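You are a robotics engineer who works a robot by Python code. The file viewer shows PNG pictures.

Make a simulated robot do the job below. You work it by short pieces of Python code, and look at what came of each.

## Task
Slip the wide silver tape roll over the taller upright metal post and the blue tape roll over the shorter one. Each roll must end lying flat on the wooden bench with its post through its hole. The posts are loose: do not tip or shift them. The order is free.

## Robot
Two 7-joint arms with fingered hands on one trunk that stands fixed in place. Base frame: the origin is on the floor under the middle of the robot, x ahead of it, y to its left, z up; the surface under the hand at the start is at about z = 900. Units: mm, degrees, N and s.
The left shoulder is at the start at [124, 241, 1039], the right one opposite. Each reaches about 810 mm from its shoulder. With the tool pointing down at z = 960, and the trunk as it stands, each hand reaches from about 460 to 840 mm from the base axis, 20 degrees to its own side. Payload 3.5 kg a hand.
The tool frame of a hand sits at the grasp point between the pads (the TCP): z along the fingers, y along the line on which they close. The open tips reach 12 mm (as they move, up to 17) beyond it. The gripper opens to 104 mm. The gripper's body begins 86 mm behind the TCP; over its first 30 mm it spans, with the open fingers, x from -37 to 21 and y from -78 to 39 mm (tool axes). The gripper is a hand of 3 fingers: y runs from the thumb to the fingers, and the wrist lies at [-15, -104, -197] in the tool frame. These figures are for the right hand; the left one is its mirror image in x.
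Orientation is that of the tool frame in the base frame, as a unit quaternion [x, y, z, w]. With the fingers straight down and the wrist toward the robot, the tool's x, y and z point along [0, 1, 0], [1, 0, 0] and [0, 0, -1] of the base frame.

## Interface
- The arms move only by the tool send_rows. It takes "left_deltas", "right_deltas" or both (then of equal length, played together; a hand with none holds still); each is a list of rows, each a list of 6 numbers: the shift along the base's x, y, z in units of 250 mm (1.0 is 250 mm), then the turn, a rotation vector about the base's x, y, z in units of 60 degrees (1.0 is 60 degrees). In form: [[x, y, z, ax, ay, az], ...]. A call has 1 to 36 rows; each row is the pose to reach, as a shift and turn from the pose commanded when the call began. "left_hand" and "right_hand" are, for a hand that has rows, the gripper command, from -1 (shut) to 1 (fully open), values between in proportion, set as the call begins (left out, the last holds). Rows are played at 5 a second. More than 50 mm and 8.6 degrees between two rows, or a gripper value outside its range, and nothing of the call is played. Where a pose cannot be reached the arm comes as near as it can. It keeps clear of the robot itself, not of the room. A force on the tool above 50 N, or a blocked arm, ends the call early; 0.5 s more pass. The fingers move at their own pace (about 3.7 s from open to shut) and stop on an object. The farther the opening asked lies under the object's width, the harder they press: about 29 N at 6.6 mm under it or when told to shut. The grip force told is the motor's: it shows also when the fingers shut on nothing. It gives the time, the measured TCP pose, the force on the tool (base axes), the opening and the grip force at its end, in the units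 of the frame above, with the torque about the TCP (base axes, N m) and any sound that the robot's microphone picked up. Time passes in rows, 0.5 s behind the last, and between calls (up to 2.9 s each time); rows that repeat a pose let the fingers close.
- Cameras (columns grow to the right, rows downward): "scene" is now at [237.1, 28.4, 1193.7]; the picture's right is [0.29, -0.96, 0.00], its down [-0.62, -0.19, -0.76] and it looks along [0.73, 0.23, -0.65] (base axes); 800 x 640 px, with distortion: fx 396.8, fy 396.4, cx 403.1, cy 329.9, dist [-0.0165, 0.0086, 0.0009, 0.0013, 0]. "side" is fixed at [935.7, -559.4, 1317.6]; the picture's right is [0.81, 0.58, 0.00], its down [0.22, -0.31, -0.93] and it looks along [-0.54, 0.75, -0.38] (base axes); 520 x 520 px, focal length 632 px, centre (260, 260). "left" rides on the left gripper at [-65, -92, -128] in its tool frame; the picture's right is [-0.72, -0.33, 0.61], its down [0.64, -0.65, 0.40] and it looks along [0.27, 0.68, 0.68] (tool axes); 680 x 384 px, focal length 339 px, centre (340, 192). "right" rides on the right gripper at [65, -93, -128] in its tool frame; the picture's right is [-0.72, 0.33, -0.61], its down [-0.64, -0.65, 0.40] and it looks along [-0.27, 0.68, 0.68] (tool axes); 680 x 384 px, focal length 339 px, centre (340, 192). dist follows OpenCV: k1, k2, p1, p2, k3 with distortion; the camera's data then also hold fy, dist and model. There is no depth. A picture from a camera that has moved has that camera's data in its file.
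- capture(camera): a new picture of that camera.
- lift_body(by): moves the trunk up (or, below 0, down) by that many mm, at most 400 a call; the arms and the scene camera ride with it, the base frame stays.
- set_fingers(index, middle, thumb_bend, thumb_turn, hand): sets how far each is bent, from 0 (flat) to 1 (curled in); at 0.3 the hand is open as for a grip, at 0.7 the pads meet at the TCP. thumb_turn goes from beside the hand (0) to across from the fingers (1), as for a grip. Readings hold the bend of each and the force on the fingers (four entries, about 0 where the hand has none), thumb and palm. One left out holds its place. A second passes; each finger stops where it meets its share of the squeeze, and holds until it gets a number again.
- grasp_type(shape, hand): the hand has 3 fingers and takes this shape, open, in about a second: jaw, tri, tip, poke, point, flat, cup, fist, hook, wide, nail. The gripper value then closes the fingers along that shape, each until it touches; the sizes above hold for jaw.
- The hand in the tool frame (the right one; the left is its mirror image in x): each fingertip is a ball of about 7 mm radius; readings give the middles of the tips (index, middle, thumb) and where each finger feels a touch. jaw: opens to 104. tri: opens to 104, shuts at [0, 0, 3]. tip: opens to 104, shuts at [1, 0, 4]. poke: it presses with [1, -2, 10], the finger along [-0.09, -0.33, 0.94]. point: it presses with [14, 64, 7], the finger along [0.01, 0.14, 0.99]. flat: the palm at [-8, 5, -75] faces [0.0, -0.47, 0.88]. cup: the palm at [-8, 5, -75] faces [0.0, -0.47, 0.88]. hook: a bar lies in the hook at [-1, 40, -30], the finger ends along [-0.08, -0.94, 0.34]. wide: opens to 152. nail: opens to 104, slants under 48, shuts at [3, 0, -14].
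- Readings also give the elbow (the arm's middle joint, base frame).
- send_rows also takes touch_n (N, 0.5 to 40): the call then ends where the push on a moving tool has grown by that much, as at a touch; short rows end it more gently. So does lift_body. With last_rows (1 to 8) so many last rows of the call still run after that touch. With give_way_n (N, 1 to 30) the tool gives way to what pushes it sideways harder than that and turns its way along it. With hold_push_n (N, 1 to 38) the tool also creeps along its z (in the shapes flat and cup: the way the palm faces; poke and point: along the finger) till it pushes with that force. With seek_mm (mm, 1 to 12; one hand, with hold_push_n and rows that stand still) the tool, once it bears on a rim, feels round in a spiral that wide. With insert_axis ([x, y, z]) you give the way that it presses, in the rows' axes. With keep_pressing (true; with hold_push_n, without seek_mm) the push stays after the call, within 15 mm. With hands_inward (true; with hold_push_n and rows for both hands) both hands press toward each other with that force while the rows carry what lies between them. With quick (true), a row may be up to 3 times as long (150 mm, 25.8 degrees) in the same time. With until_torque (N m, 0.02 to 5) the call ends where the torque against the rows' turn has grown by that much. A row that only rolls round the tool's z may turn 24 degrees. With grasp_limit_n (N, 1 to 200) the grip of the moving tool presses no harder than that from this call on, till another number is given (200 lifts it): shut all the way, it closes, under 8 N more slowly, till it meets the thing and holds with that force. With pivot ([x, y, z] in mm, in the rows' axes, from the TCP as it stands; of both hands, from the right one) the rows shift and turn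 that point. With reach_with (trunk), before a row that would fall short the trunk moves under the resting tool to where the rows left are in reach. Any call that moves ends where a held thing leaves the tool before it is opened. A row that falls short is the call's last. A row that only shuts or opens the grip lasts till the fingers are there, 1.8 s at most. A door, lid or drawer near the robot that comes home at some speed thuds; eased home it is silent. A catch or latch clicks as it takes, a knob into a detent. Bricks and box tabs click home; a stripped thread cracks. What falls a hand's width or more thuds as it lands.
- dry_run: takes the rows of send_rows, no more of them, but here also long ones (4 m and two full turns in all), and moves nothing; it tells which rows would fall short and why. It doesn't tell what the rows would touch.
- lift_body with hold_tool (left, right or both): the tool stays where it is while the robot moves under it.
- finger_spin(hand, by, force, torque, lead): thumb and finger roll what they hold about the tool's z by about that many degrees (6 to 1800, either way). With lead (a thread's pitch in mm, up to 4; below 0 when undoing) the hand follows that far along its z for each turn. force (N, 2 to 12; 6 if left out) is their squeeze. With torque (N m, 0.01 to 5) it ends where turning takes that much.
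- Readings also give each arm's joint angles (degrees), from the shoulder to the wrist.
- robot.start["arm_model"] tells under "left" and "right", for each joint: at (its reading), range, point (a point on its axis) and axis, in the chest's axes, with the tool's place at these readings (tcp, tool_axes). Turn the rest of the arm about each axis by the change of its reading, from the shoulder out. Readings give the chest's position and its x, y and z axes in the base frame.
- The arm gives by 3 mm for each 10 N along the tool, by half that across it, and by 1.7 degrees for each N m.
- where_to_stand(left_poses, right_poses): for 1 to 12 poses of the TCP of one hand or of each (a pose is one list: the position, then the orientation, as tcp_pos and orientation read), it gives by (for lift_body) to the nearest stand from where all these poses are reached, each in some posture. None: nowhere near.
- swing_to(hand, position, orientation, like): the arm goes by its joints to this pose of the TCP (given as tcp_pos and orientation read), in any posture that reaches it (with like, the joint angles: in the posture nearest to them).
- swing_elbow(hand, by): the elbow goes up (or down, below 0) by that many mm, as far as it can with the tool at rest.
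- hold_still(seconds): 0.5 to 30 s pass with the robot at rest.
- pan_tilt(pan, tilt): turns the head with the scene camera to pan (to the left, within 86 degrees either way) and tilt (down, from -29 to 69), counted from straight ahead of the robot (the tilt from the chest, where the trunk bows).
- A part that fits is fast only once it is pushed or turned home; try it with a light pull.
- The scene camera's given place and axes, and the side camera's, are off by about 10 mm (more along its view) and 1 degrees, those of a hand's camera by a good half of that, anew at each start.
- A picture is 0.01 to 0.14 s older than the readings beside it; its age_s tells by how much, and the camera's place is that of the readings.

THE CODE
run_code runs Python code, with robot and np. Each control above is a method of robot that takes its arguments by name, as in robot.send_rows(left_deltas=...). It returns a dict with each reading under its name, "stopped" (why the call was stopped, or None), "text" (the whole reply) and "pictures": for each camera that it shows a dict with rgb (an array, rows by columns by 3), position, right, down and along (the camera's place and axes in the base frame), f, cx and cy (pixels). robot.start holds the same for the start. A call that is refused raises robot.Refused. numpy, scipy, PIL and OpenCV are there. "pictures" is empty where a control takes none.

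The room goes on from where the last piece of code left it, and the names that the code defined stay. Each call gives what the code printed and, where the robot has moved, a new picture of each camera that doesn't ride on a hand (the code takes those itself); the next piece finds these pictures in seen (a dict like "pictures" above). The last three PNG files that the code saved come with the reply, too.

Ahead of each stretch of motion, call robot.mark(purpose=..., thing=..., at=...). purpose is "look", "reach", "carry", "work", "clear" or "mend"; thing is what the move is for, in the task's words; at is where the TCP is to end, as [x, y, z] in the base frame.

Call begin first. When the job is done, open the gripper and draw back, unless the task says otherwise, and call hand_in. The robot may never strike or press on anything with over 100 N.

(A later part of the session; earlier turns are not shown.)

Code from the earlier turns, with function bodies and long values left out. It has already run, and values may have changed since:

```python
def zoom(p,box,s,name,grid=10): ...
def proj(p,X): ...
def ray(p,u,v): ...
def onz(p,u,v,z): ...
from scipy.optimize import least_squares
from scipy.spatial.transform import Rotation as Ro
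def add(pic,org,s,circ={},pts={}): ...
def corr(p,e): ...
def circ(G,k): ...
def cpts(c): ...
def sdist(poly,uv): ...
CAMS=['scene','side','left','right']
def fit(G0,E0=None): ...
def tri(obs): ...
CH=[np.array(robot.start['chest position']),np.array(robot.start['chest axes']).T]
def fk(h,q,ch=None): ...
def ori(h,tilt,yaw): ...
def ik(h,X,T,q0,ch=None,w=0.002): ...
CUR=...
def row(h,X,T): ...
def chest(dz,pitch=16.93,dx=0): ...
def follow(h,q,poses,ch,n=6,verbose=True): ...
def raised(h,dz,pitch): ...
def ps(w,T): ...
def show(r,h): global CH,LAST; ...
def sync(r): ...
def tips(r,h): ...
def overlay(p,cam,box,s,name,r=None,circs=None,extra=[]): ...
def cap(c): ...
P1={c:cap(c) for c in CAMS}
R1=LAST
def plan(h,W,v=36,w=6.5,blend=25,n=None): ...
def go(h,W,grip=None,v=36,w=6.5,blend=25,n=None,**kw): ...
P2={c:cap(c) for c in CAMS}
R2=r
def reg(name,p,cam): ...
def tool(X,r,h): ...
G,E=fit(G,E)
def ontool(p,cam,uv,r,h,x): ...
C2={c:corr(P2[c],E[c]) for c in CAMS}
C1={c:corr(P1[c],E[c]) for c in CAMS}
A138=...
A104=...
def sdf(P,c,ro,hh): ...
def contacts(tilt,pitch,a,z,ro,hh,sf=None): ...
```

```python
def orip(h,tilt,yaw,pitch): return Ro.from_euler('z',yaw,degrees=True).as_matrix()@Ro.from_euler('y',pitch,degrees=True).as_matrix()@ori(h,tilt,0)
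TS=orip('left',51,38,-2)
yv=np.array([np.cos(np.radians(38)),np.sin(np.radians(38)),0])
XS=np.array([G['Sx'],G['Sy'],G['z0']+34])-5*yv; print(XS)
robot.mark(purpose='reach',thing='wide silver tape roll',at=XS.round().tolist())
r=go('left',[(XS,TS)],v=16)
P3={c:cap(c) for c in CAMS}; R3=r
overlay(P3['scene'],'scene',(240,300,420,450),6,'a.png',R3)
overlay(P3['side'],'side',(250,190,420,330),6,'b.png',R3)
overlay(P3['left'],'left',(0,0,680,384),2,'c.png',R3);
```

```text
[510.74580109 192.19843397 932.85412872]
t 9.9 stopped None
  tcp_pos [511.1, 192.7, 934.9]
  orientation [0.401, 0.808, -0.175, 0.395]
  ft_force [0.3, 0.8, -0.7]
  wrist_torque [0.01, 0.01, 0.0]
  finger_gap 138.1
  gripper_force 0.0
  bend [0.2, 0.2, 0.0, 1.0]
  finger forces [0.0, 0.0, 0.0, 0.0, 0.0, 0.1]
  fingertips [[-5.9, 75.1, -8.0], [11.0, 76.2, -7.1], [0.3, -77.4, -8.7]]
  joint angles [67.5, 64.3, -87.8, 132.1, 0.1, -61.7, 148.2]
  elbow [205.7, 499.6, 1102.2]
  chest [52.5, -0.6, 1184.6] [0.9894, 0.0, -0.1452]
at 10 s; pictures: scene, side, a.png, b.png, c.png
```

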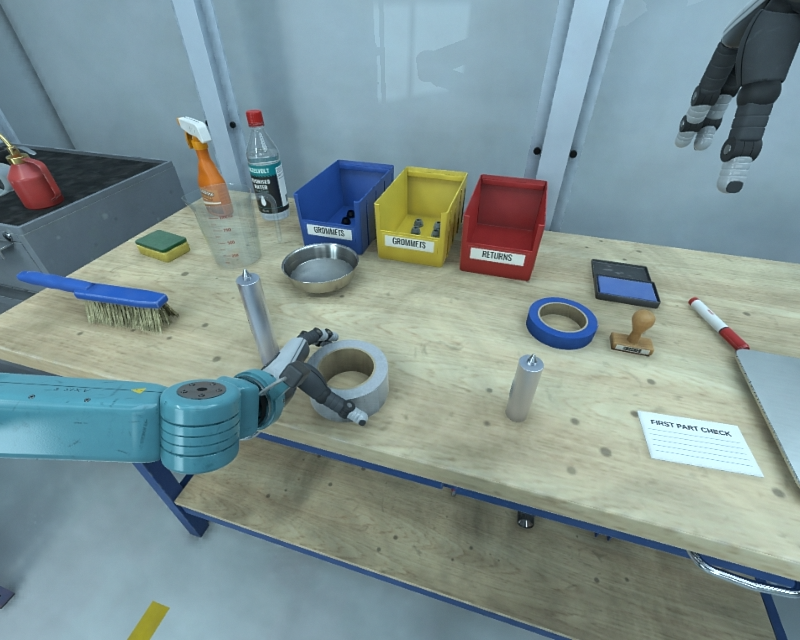

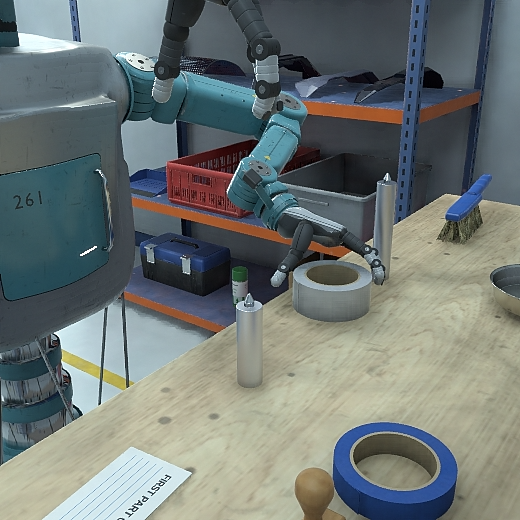

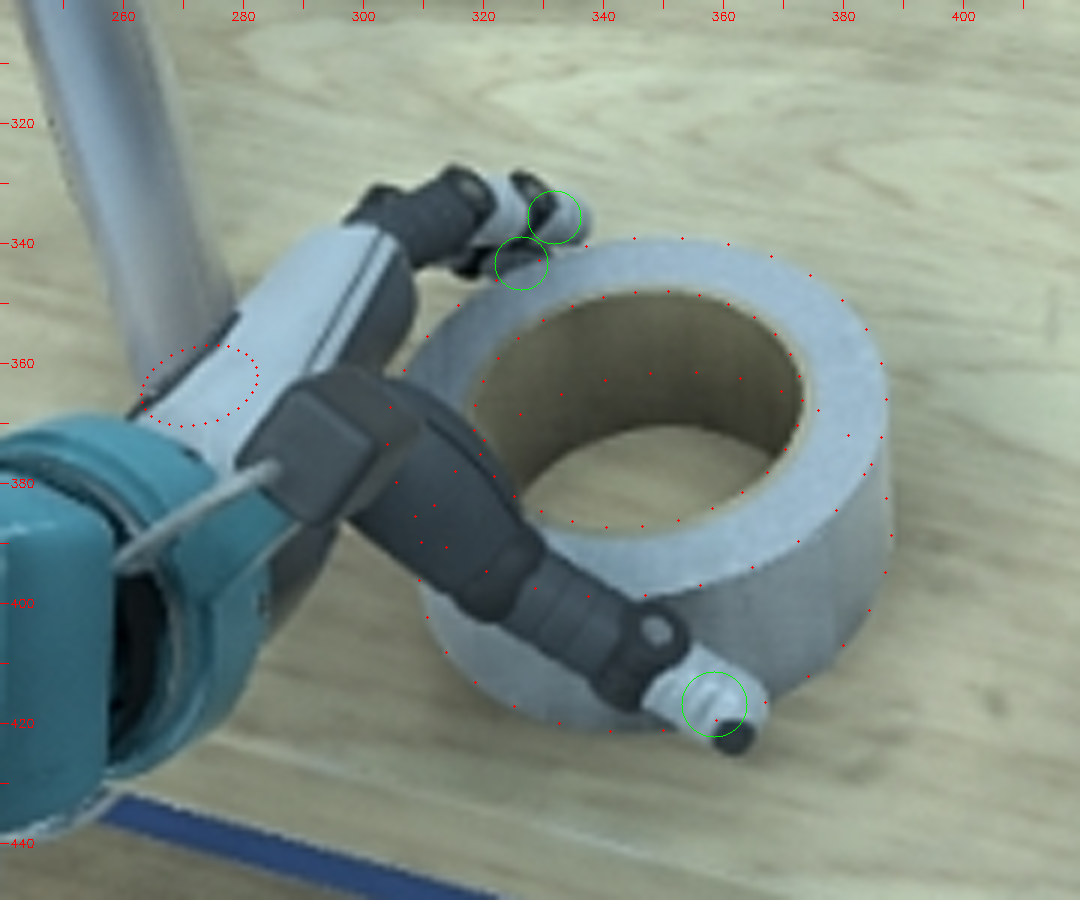

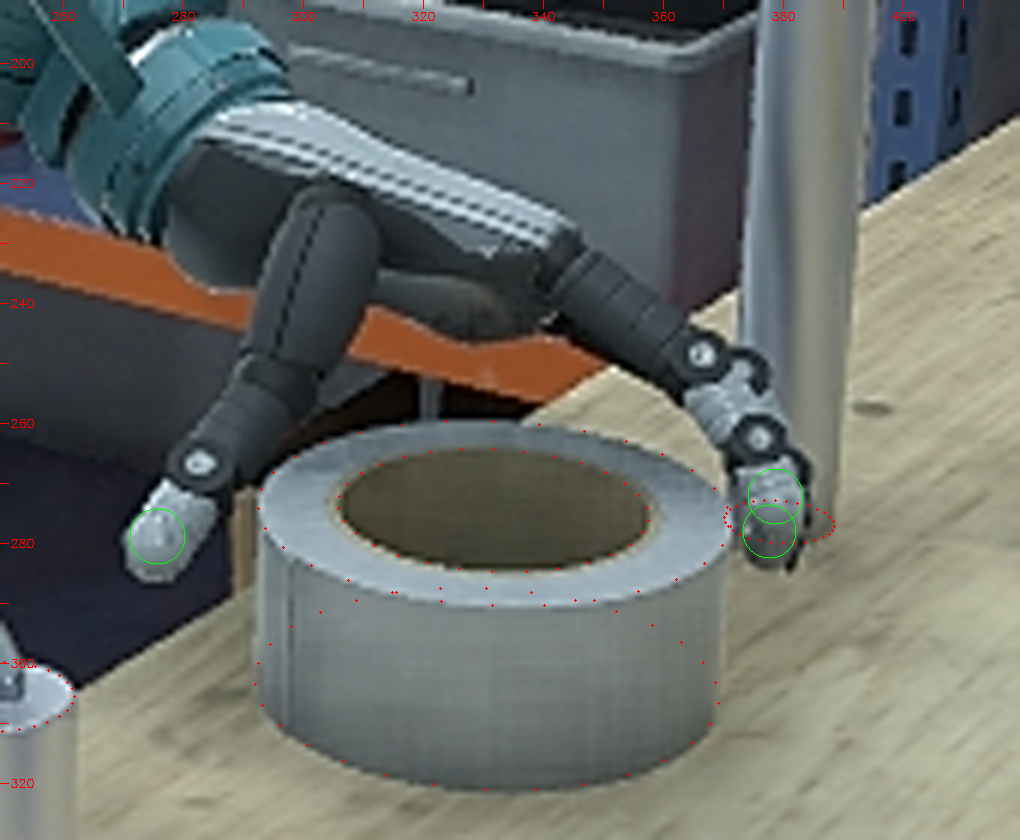

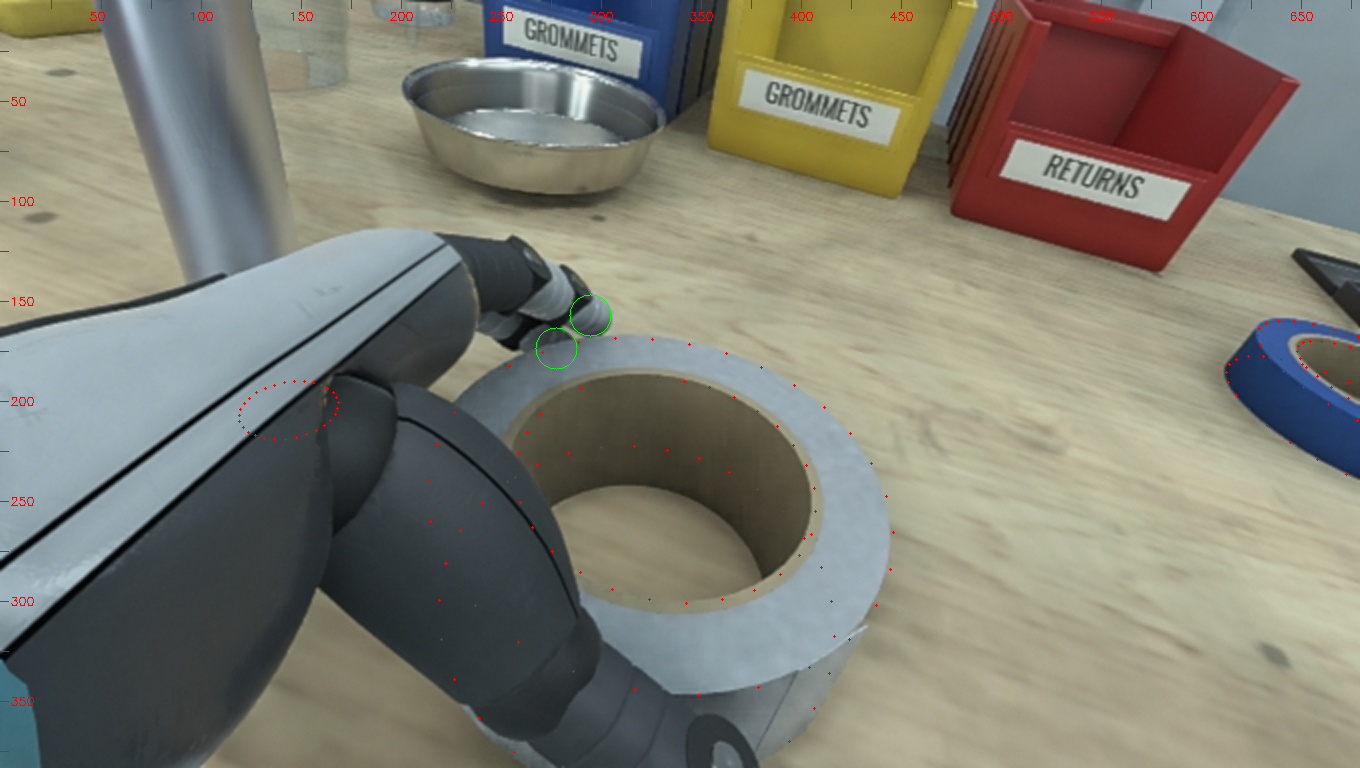

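```python
XS=XS-[0,0,2.5]
r=go('left',[(XS,TS)],n=6,grip=-1,grasp_limit_n=16)
print(r['text'][:900])
P4={c:cap(c) for c in CAMS}; R4=r
overlay(P4['scene'],'scene',(240,300,420,450),5,'a.png',r)
overlay(P4['side'],'side',(250,190,420,330),5,'b.png',r)
overlay(P4['left'],'left',(0,0,680,384),2,'c.png',r);
```

```text
t 13.0 stopped None
  tcp_pos [510.4, 191.0, 932.5]
  orientation [0.402, 0.807, -0.175, 0.397]
  ft_force [-0.4, 1.1, 4.9]
  wrist_torque [0.08, -0.02, -0.03]
  finger_gap 112.6
  gripper_force 16.0
  bend [0.28, 0.28, 0.38, 0.97]
  finger forces [9.6, 5.9, 0.0, 0.0, 14.7, 0.0]
  fingertips [[-7.4, 65.2, -1.1], [9.9, 62.0, 1.6], [-0.6, -60.8, -0.2]]
  joint angles [67.1, 64.4, -87.8, 132.1, -0.5, -61.4, 148.4]
  elbow [207.2, 499.0, 1102.1]
  left_touch [[-6.7, 59.3, -8.3], [10.0, 57.5, 3.5], [-0.9, -54.4, -4.6]]
  chest [52.2, -0.6, 1184.6] [0.9894, 0.0, -0.145]
time: 13.0
left_tcp_pos: [510.4, 191.0, 932.5]
left_orientation: [0.402, 0.807, -0.175, 0.397]
left_ft_force: [-0.4, 1.1, 4.9]
left_wrist_torque: [0.08, -0.02, -0.03]
left_finger_gap: 112.6
left_gripper_force: 16.0
left_shape: wide
left_bend: [0.28, 0.28, 0.38, 0.97]
left_finger forces: [9.6, 5.9, 0.0, 0.0, 14.7, 0.0]
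left_fingertips: [[-7.4, 65.2, -1.1], [9.9, 62.0, 1.6], [-0.6, -60.8, -0.2]]
left_touch: [[-6.7, 59.3, -8.3], [10.0, 57.5, 3.5], [-0.9, -54.4, -4.6]]
left_joint angles: [67.1, 64.4, -87.8, 132.1, -0.5, -61.4, 148.4]
left_elbow: [207.2, 499.0, 1102.1]
right_tcp_pos: [575.7, -134.2, 1242.0]
right_orientation: [0.707, 0.707, 0.0, -0.001]
right_ft_force: [-0.6, 0.1, 0.1]
right_wrist_torque: [-0.03, -0.02, -0.01]
right_finger_gap: 103.6
right_gripper_force: 0.1
right_shape: jaw
right_bend: [0.3, 0.3, 0.3, 0.97]
right_finger forces: [0.0, 0.2, 0.0, 0.1, 0.0, 0.1]
right_fingertips
at 13 s; pictures: scene, side, a.png, b.png, c.png
```

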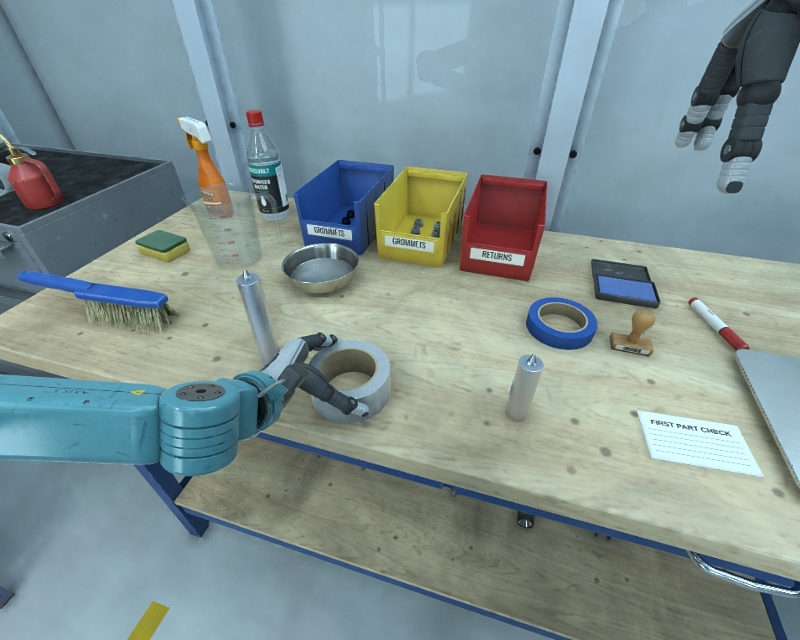

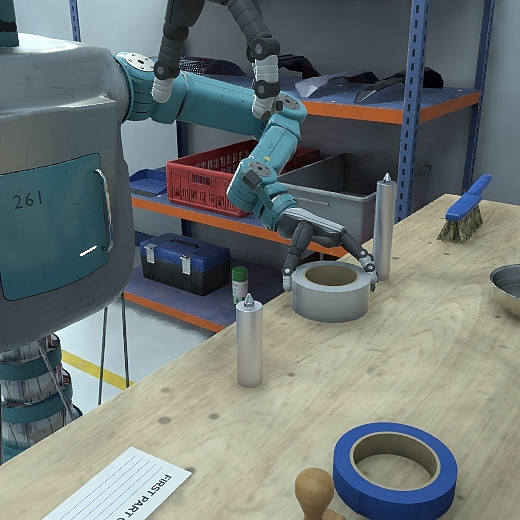

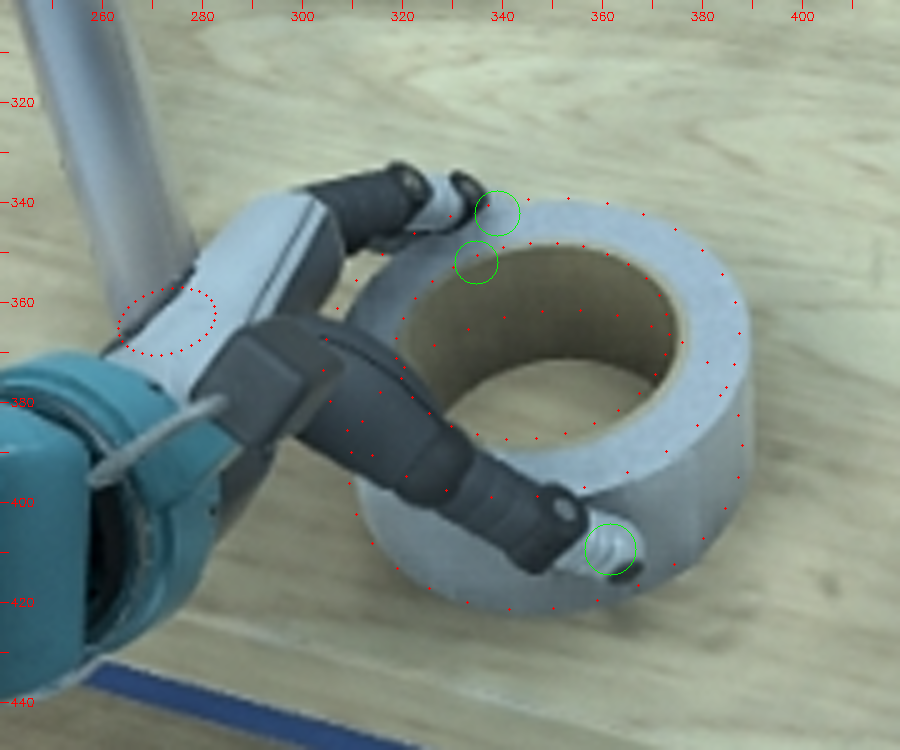

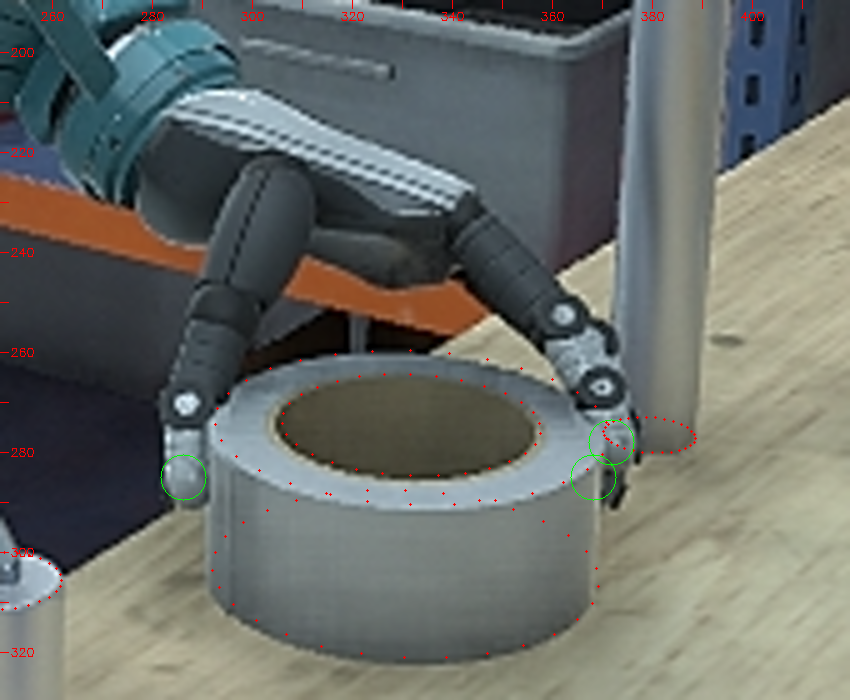

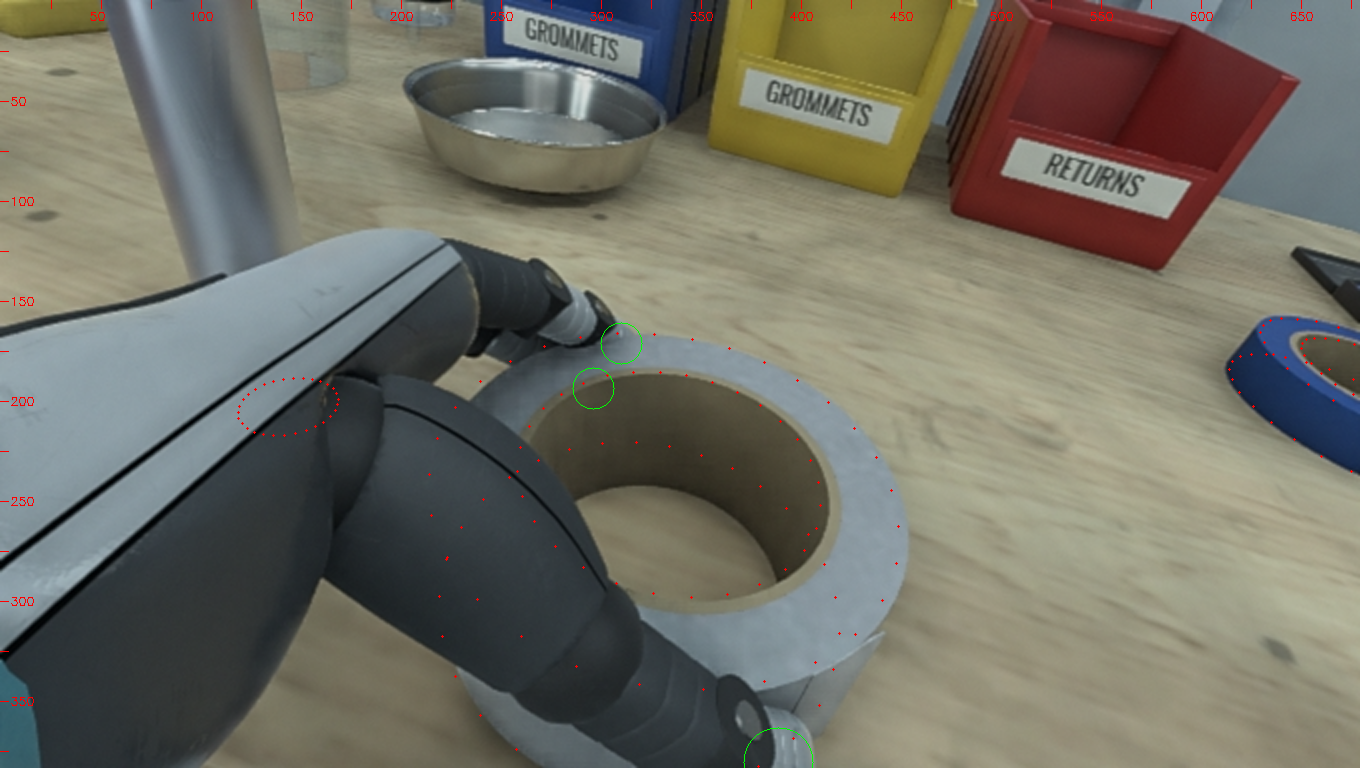

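```python
robot.mark(purpose='carry',thing='wide silver tape roll',at=[525,335,931])
r=go('left',[(XS+[0,0,35],TS)],v=14)
P5={c:cap(c) for c in CAMS}; R5=r
zoom(P5['scene'],(240,290,420,440),5,'a.png')
zoom(P5['side'],(250,180,420,330),5,'b.png')
zoom(P5['left'],(0,0,680,384),2,'c.png',25);
```

```text
t 14.2 stopped None
  tcp_pos [510.0, 193.1, 966.1]
  orientation [0.401, 0.808, -0.175, 0.394]
  ft_force [-0.6, 0.9, -2.9]
  wrist_torque [-0.03, 0.0, -0.03]
  finger_gap 111.4
  gripper_force 15.6
  bend [0.27, 0.28, 0.38, 0.97]
  finger forces [9.8, 6.2, 0.0, 0.0, 15.6, 0.0]
  fingertips [[-6.8, 65.2, -1.4], [11.4, 61.6, 2.7], [0.9, -60.9, -0.6]]
  joint angles [70.9, 65.9, -84.9, 135.5, 7.1, -63.7, 144.5]
  elbow [203.6, 504.2, 1114.6]
  left_touch [[-5.6, 59.8, -8.2], [10.2, 58.3, 2.9], [-0.1, -54.6, -4.7]]
  chest [52.6, -0.6, 1184.5] [0.9894, 0.0, -0.1454]
at 14 s; pictures: scene, side, a.png, b.png, c.png
```

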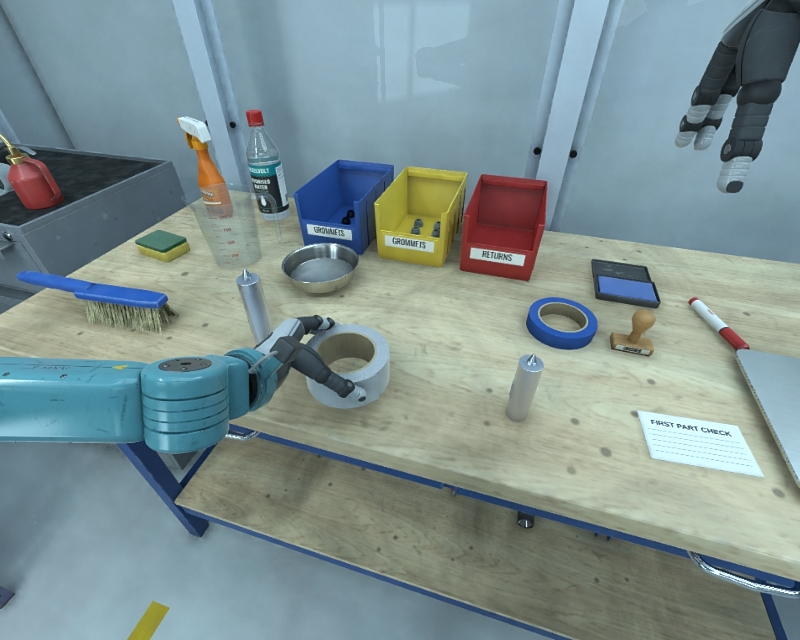

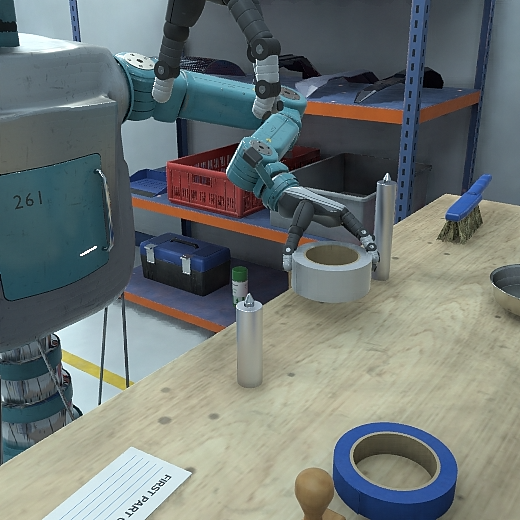

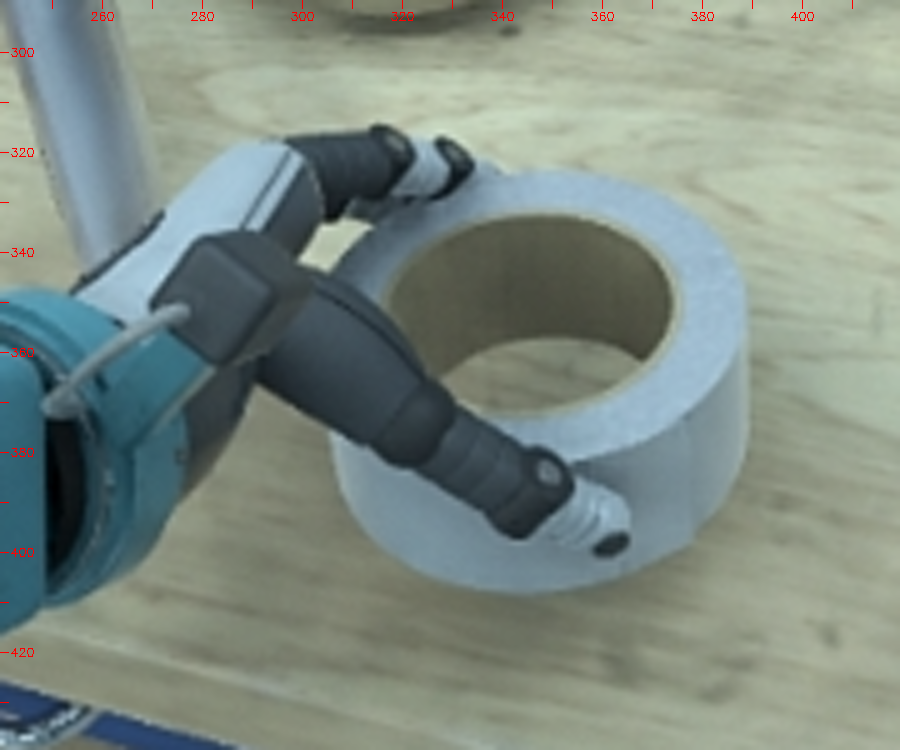

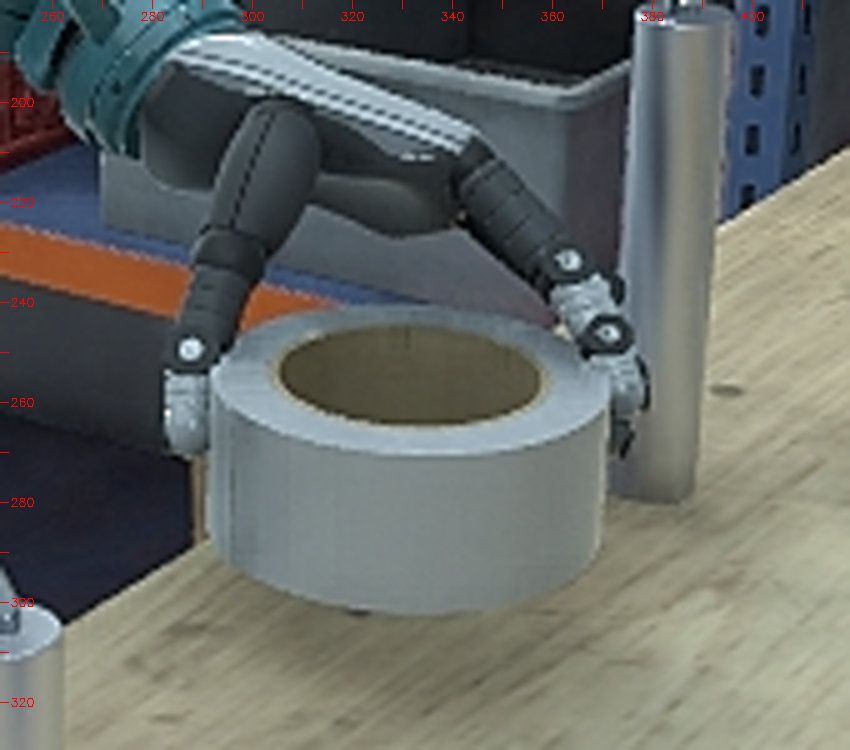

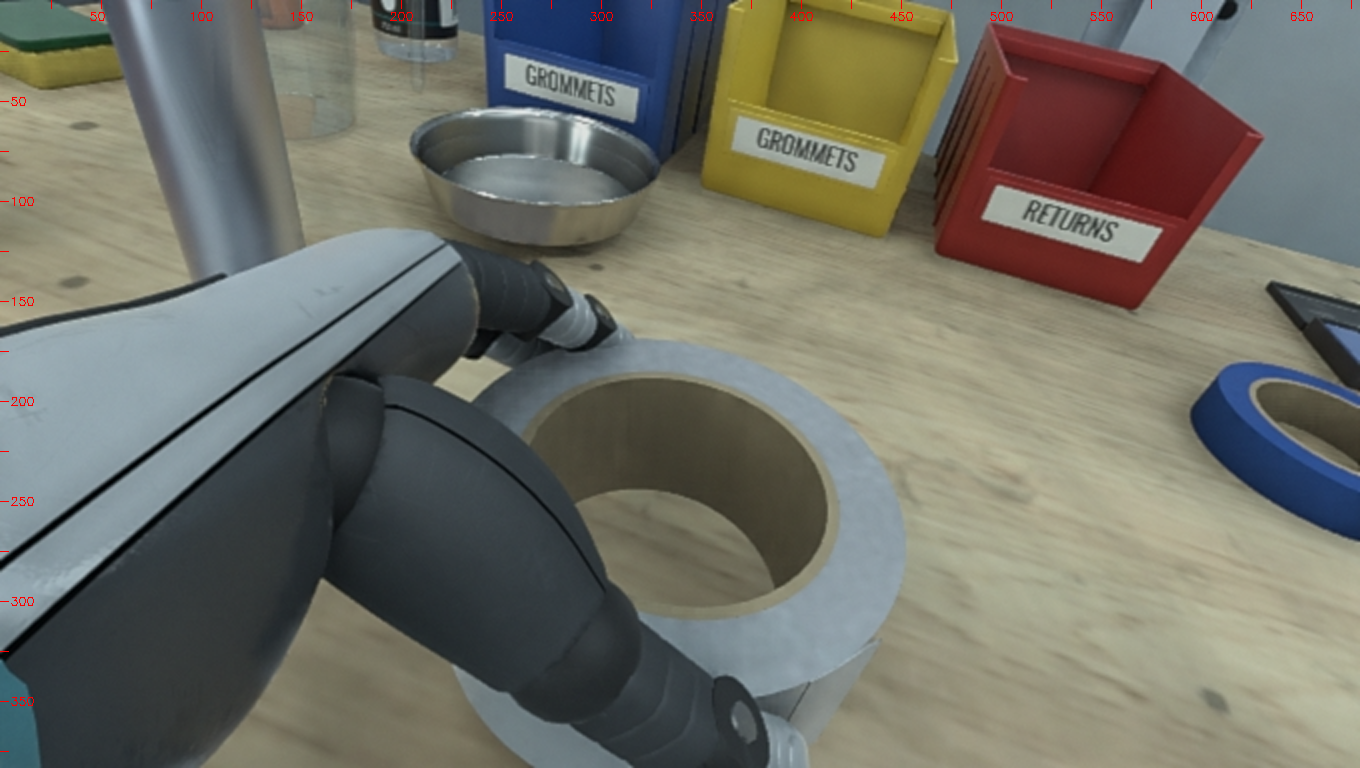

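```python
def rollc(o,x,k):
    R=Ro.from_rotvec(np.radians([x[3],x[4],0])).as_matrix()
    return cpts((0,0,G[o+'h'] if k[1]=='t' else 0,G[o+'r'+k[0]]))@R.T+x[:3]
def fitroll(o,obs,x0):
    def res(x):
        out=[]
        for p,cam,org,s,d in obs:
            c=corr(p,E[cam])
            for k,l in d.items(): out+=sdist(proj(c,rollc(o,x,k)),np.array(l,float)/s+org)
        return np.array(out)
    s=least_squares(res,np.r_[x0,0,0],loss='soft_l1'); print('roll bottom centre, tilt',s.x.round(1),'rms',np.sqrt(np.mean(s.fun**2)).round(2)); return s.x
x=fitroll('S',[(P5['scene'],'scene',(240,290),5,{'ot':[(560,170),(747,295),(680,414),(600,450),(690,210)],'it':[(540,214),(672,300),(520,413),(620,380),(420,258)],'ob':[(520,593),(380,545),(690,540)],'ib':[(560,337),(640,357)]}),
(P5['side'],'side',(250,180),5,{'ot':[(211,372),(420,456),(400,304),(580,420)],'it':[(279,372),(410,325),(542,380),(420,426)],'ob':[(420,613),(250,577),(570,577)]}),
(P5['left'],'left',(0,0),2,{'ot':[(660,340),(905,540),(800,385),(800,680),(500,378)],'it':[(660,377),(827,510),(700,607),(780,418),(560,410)],'ib':[(640,489),(730,523),(772,580)]})],XS)
offS=x[:3]-CUR['left'][0]; print(offS)
Z=Ro.from_euler('z',-13,degrees=True).as_matrix(); TS2=Z@TS; off2=Z@offS
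XT=np.array([G['Tx'],G['Ty'],G['z0']])-off2; print(XT)
assert np.abs(x[3:]).max()<5 and np.hypot(*offS[:2])<14
top=XT[2]+175
W=[([XS[0]+4,XS[1],top+22],TS),([XT[0]-2,XT[1]-35,top+34],TS2),([XT[0],XT[1],top+14],TS2)]
print((plan('left',W,v=30,blend=16)[:,:3]*250+CUR['left'][0]).round())
```

```text
roll bottom centre, tilt [513.5 192.4 931.3   0.8   0.5] rms 0.62
[  2.78764383   0.20681339 -34.06004607]
[526.25766498 330.85471106 932.91417479]
[[ 511.  192.  969.]
 [ 511.  192.  979.]
 [ 511.  192.  994.]
 [ 512.  192. 1014.]
 [ 512.  192. 1037.]
 [ 513.  192. 1063.]
 [ 514.  192. 1091.]
 [ 515.  195. 1118.]
 [ 517.  212. 1131.]
 [ 519.  239. 1135.]
 [ 521.  265. 1138.]
 [ 523.  288. 1139.]
 [ 525.  306. 1135.]
 [ 526.  319. 1128.]
 [ 526.  328. 1124.]
 [ 526.  331. 1122.]]
at 14 s; pictures: none, as the robot has not moved
```

```python
robot.mark(purpose='carry',thing='wide silver tape roll',at=XT.round().tolist())
r=go('left',W,v=30,blend=16)
P6={c:cap(c) for c in CAMS}; R6=r
b=CUR['left'][0]+off2
ex=[(b[0],b[1],b[2],G['Sro']),(b[0],b[1],b[2]+G['Sh'],G['Sro']),(b[0],b[1],b[2]+G['Sh'],G['Sri'])]
overlay(P6['scene'],'scene',(130,170,350,390),4,'a.png',r,['Tt','Tb'],ex)
overlay(P6['side'],'side',(300,60,480,290),4,'b.png',r,['Tt','Tb'],ex)
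overlay(P6['left'],'left',(0,0,680,384),2,'c.png',r,['Tt','Tb'],ex);
follow('left',r['left_joint angles'],[(XT+[0,0,z],TS2) for z in [140,100,50,0]],CH)
```

```text
t 17.8 stopped None
  tcp_pos [525.3, 332.3, 1121.9]
  orientation [0.491, 0.757, -0.218, 0.371]
  ft_force [0.2, 0.3, -2.8]
  wrist_torque [0.01, 0.04, -0.02]
  finger_gap 112.6
  gripper_force 16.0
  bend [0.27, 0.28, 0.38, 0.98]
  finger forces [9.8, 8.1, 0.1, 0.0, 18.1, 0.0]
  fingertips [[-6.7, 65.5, -2.4], [11.5, 61.9, 2.7], [0.2, -59.0, 0.8]]
  joint angles [90.9, 89.3, -72.5, 118.1, 81.7, -38.7, 77.0]
  elbow [103.1, 542.8, 1189.2]
  left_touch [[-6.9, 59.3, -8.8], [11.4, 58.3, 3.0], [1.1, -54.0, -5.5]]
  chest [52.7, -0.5, 1184.3] [0.9893, 0.0, -0.1456]
    [ 526.25766498  330.85471106 1072.91417479] err 0.0 q [86, 90, -77, 119, 75, -30, 80] elb [101.0, 542.0, 1181.0] wr [359.0, 433.0, 1182.0]
    [ 526.25766498  330.85471106 1032.91417479] err 0.0 q [82, 89, -81, 118, 66, -24, 85] elb [104.0, 541.0, 1177.0] wr [359.0, 433.0, 1142.0]
    [526.25766498 330.85471106 982.91417479] err 0.0 q [76, 87, -85, 116, 51, -16, 97] elb [112.0, 540.0, 1168.0] wr [359.0, 433.0, 1092.0]
    [526.25766498 330.85471106 932.91417479] err 0.1 q [66, 84, -83, 112, 25, -11, 118] elb [124.0, 537.0, 1152.0] wr [359.0, 433.0, 1042.0]
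at 18 s; pictures: scene, side, a.png, b.png, c.png
```

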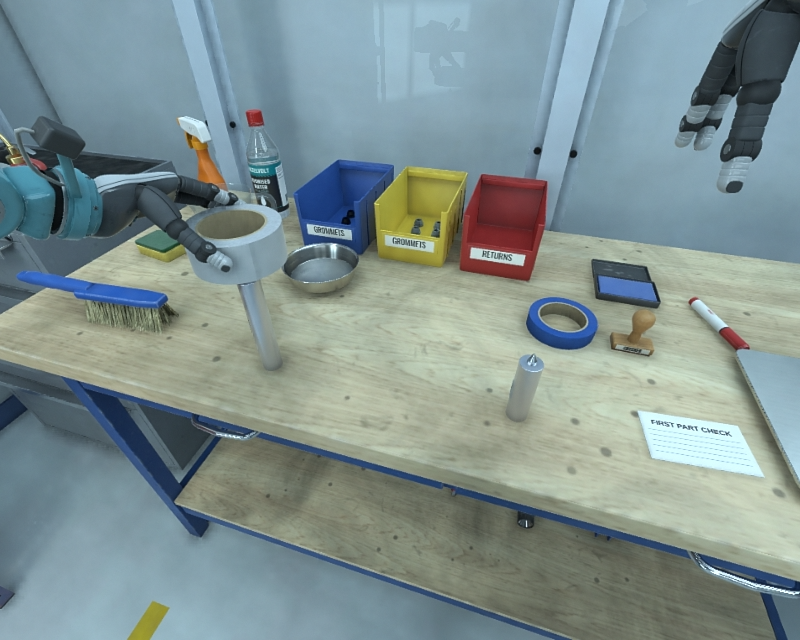

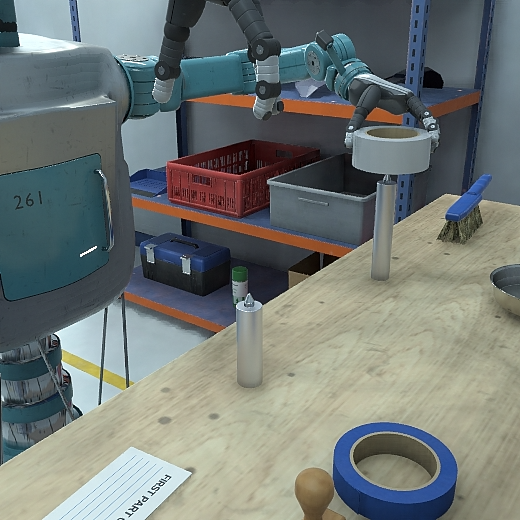

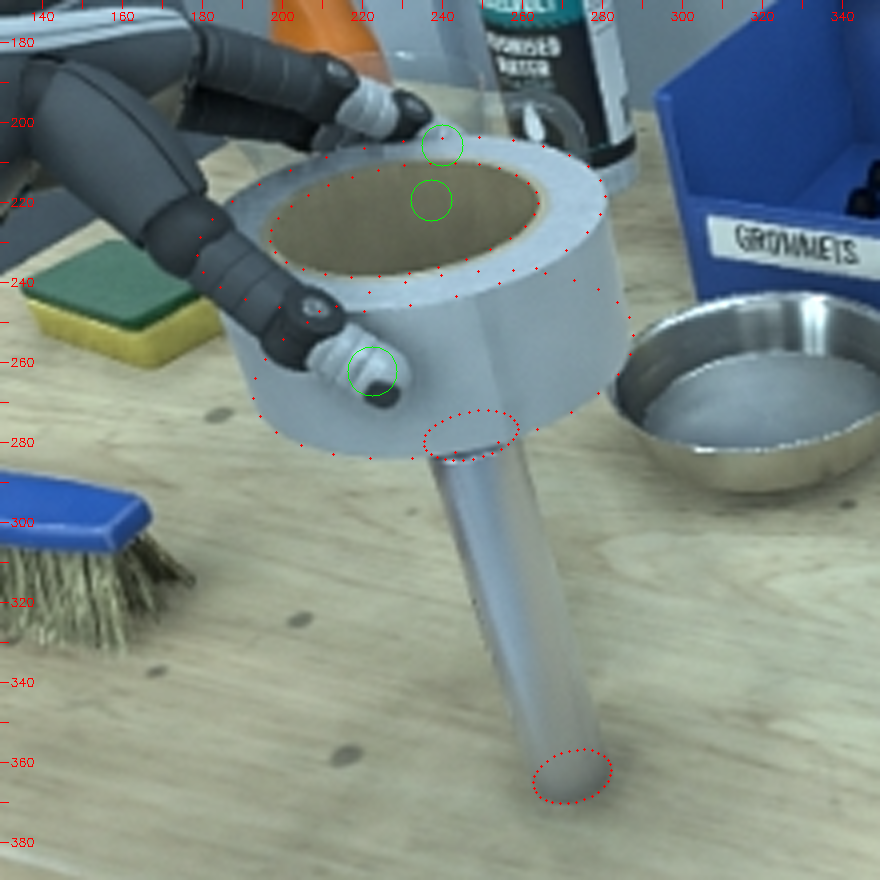

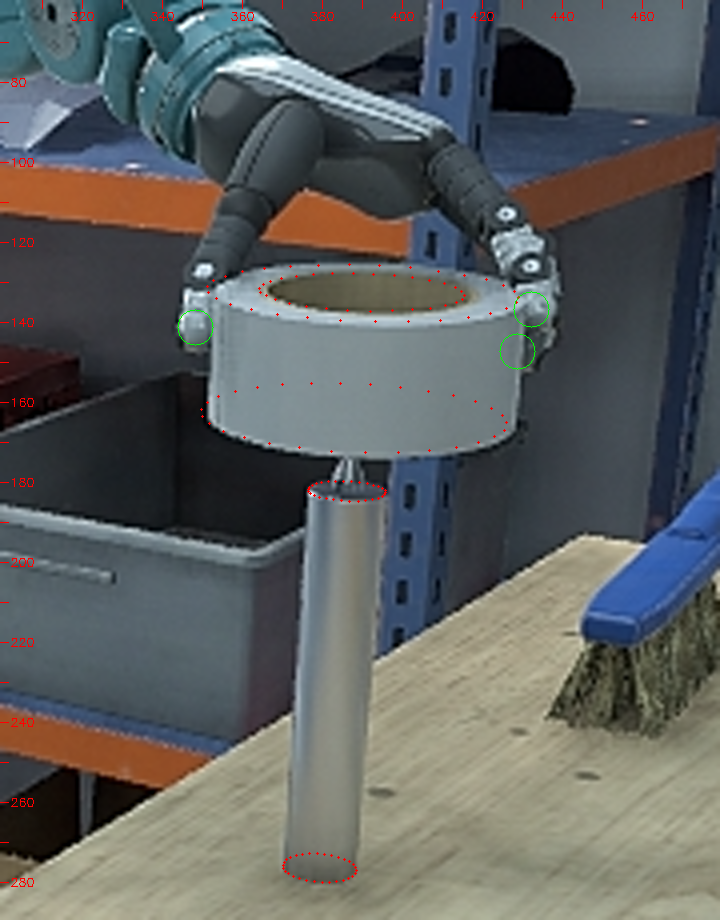

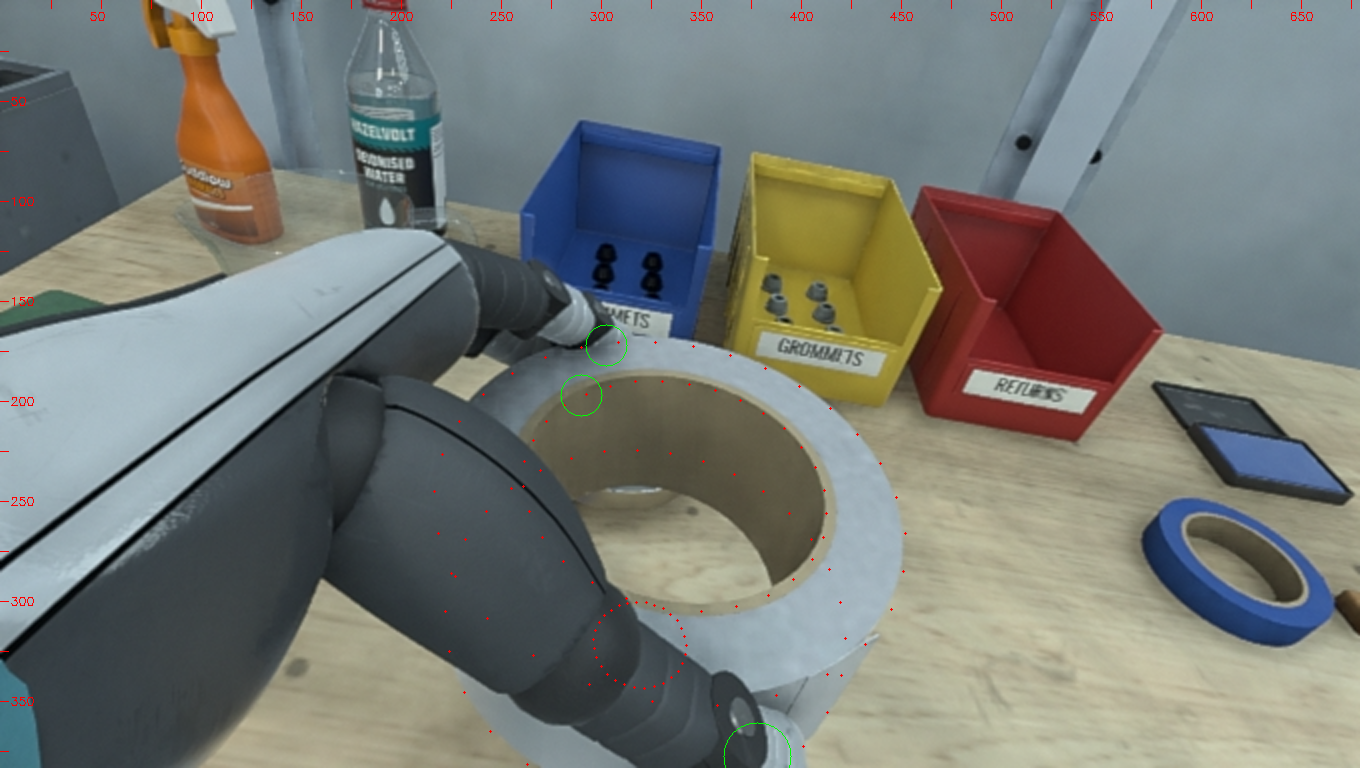

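```python
XT=XT+[-1.5,-0.5,0]
robot.mark(purpose='carry',thing='wide silver tape roll',at=XT.round().tolist())
r=go('left',[(XT+[0,0,6],TS2)],v=15)
if not r['stopped']:
    r=go('left',[(XT+[0,0,-4],TS2)],n=5,touch_n=3)
P7={c:cap(c) for c in CAMS}; R7=r
b=np.array([G['Tx'],G['Ty'],G['z0']])
ex=[(b[0],b[1],b[2],G['Sro']),(b[0],b[1],b[2]+G['Sh'],G['Sro']),(b[0],b[1],b[2]+G['Sh'],G['Sri'])]
overlay(P7['scene'],'scene',(150,240,350,420),4,'a.png',r,['Tt','Tb'],ex)
overlay(P7['side'],'side',(300,150,480,320),4,'b.png',r,['Tt','Tb'],ex)
overlay(P7['left'],'left',(0,0,680,384),2,'c.png',r,['Tt','Tb'],ex);
```

```text
t 21.8 stopped None
  tcp_pos [525.1, 329.8, 941.9]
  orientation [0.49, 0.758, -0.218, 0.371]
  ft_force [-0.3, -0.3, -1.9]
  wrist_torque [0.01, 0.04, -0.01]
  finger_gap 112.3
  gripper_force 16.4
  bend [0.27, 0.28, 0.38, 0.98]
  finger forces [9.7, 8.4, 0.0, 0.0, 18.2, 0.0]
  fingertips [[-6.7, 65.5, -2.4], [11.5, 61.9, 2.7], [0.2, -59.0, 0.8]]
  joint angles [65.9, 84.7, -81.9, 113.0, 28.8, -12.3, 115.2]
  elbow [126.8, 536.1, 1156.2]
  left_touch [[-5.3, 59.5, -8.5], [10.8, 58.9, 3.5], [0.3, -54.1, -4.8]]
  chest [52.7, -0.5, 1184.3] [0.9893, 0.0, -0.1456]
t 23.4 stopped stopped in row 5 (left hand): the force on the tool changed by as much as was asked; the commanded pose now lies on the row's line, as far along as the tool got
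  tcp_pos [525.5, 331.8, 934.2]
  orientation [0.491, 0.758, -0.216, 0.372]
  ft_force [-0.1, -0.5, -1.1]
  wrist_torque [0.01, 0.0, -0.01]
  finger_gap 112.0
  gripper_force 16.0
  bend [0.27, 0.28, 0.38, 0.97]
  finger forces [8.7, 8.8, 0.0, 0.0, 17.4, 0.0]
  fingertips [[-6.7, 65.5, -2.4], [10.9, 63.0, 3.1], [-0.5, -59.2, 0.7]]
  joint angles [63.8, 84.3, -80.8, 112.5, 25.0, -11.8, 118.4]
  elbow [125.3, 539.1, 1152.5]
  left_touch [[-6.4, 60.1, -7.9], [9.8, 58.8, 2.5], [-1.0, -53.7, -5.2]]
  chest [52.6, -0.6, 1184.3] [0.9894, 0.0, -0.1455]
at 23 s; pictures: scene, side, a.png, b.png, c.png
```

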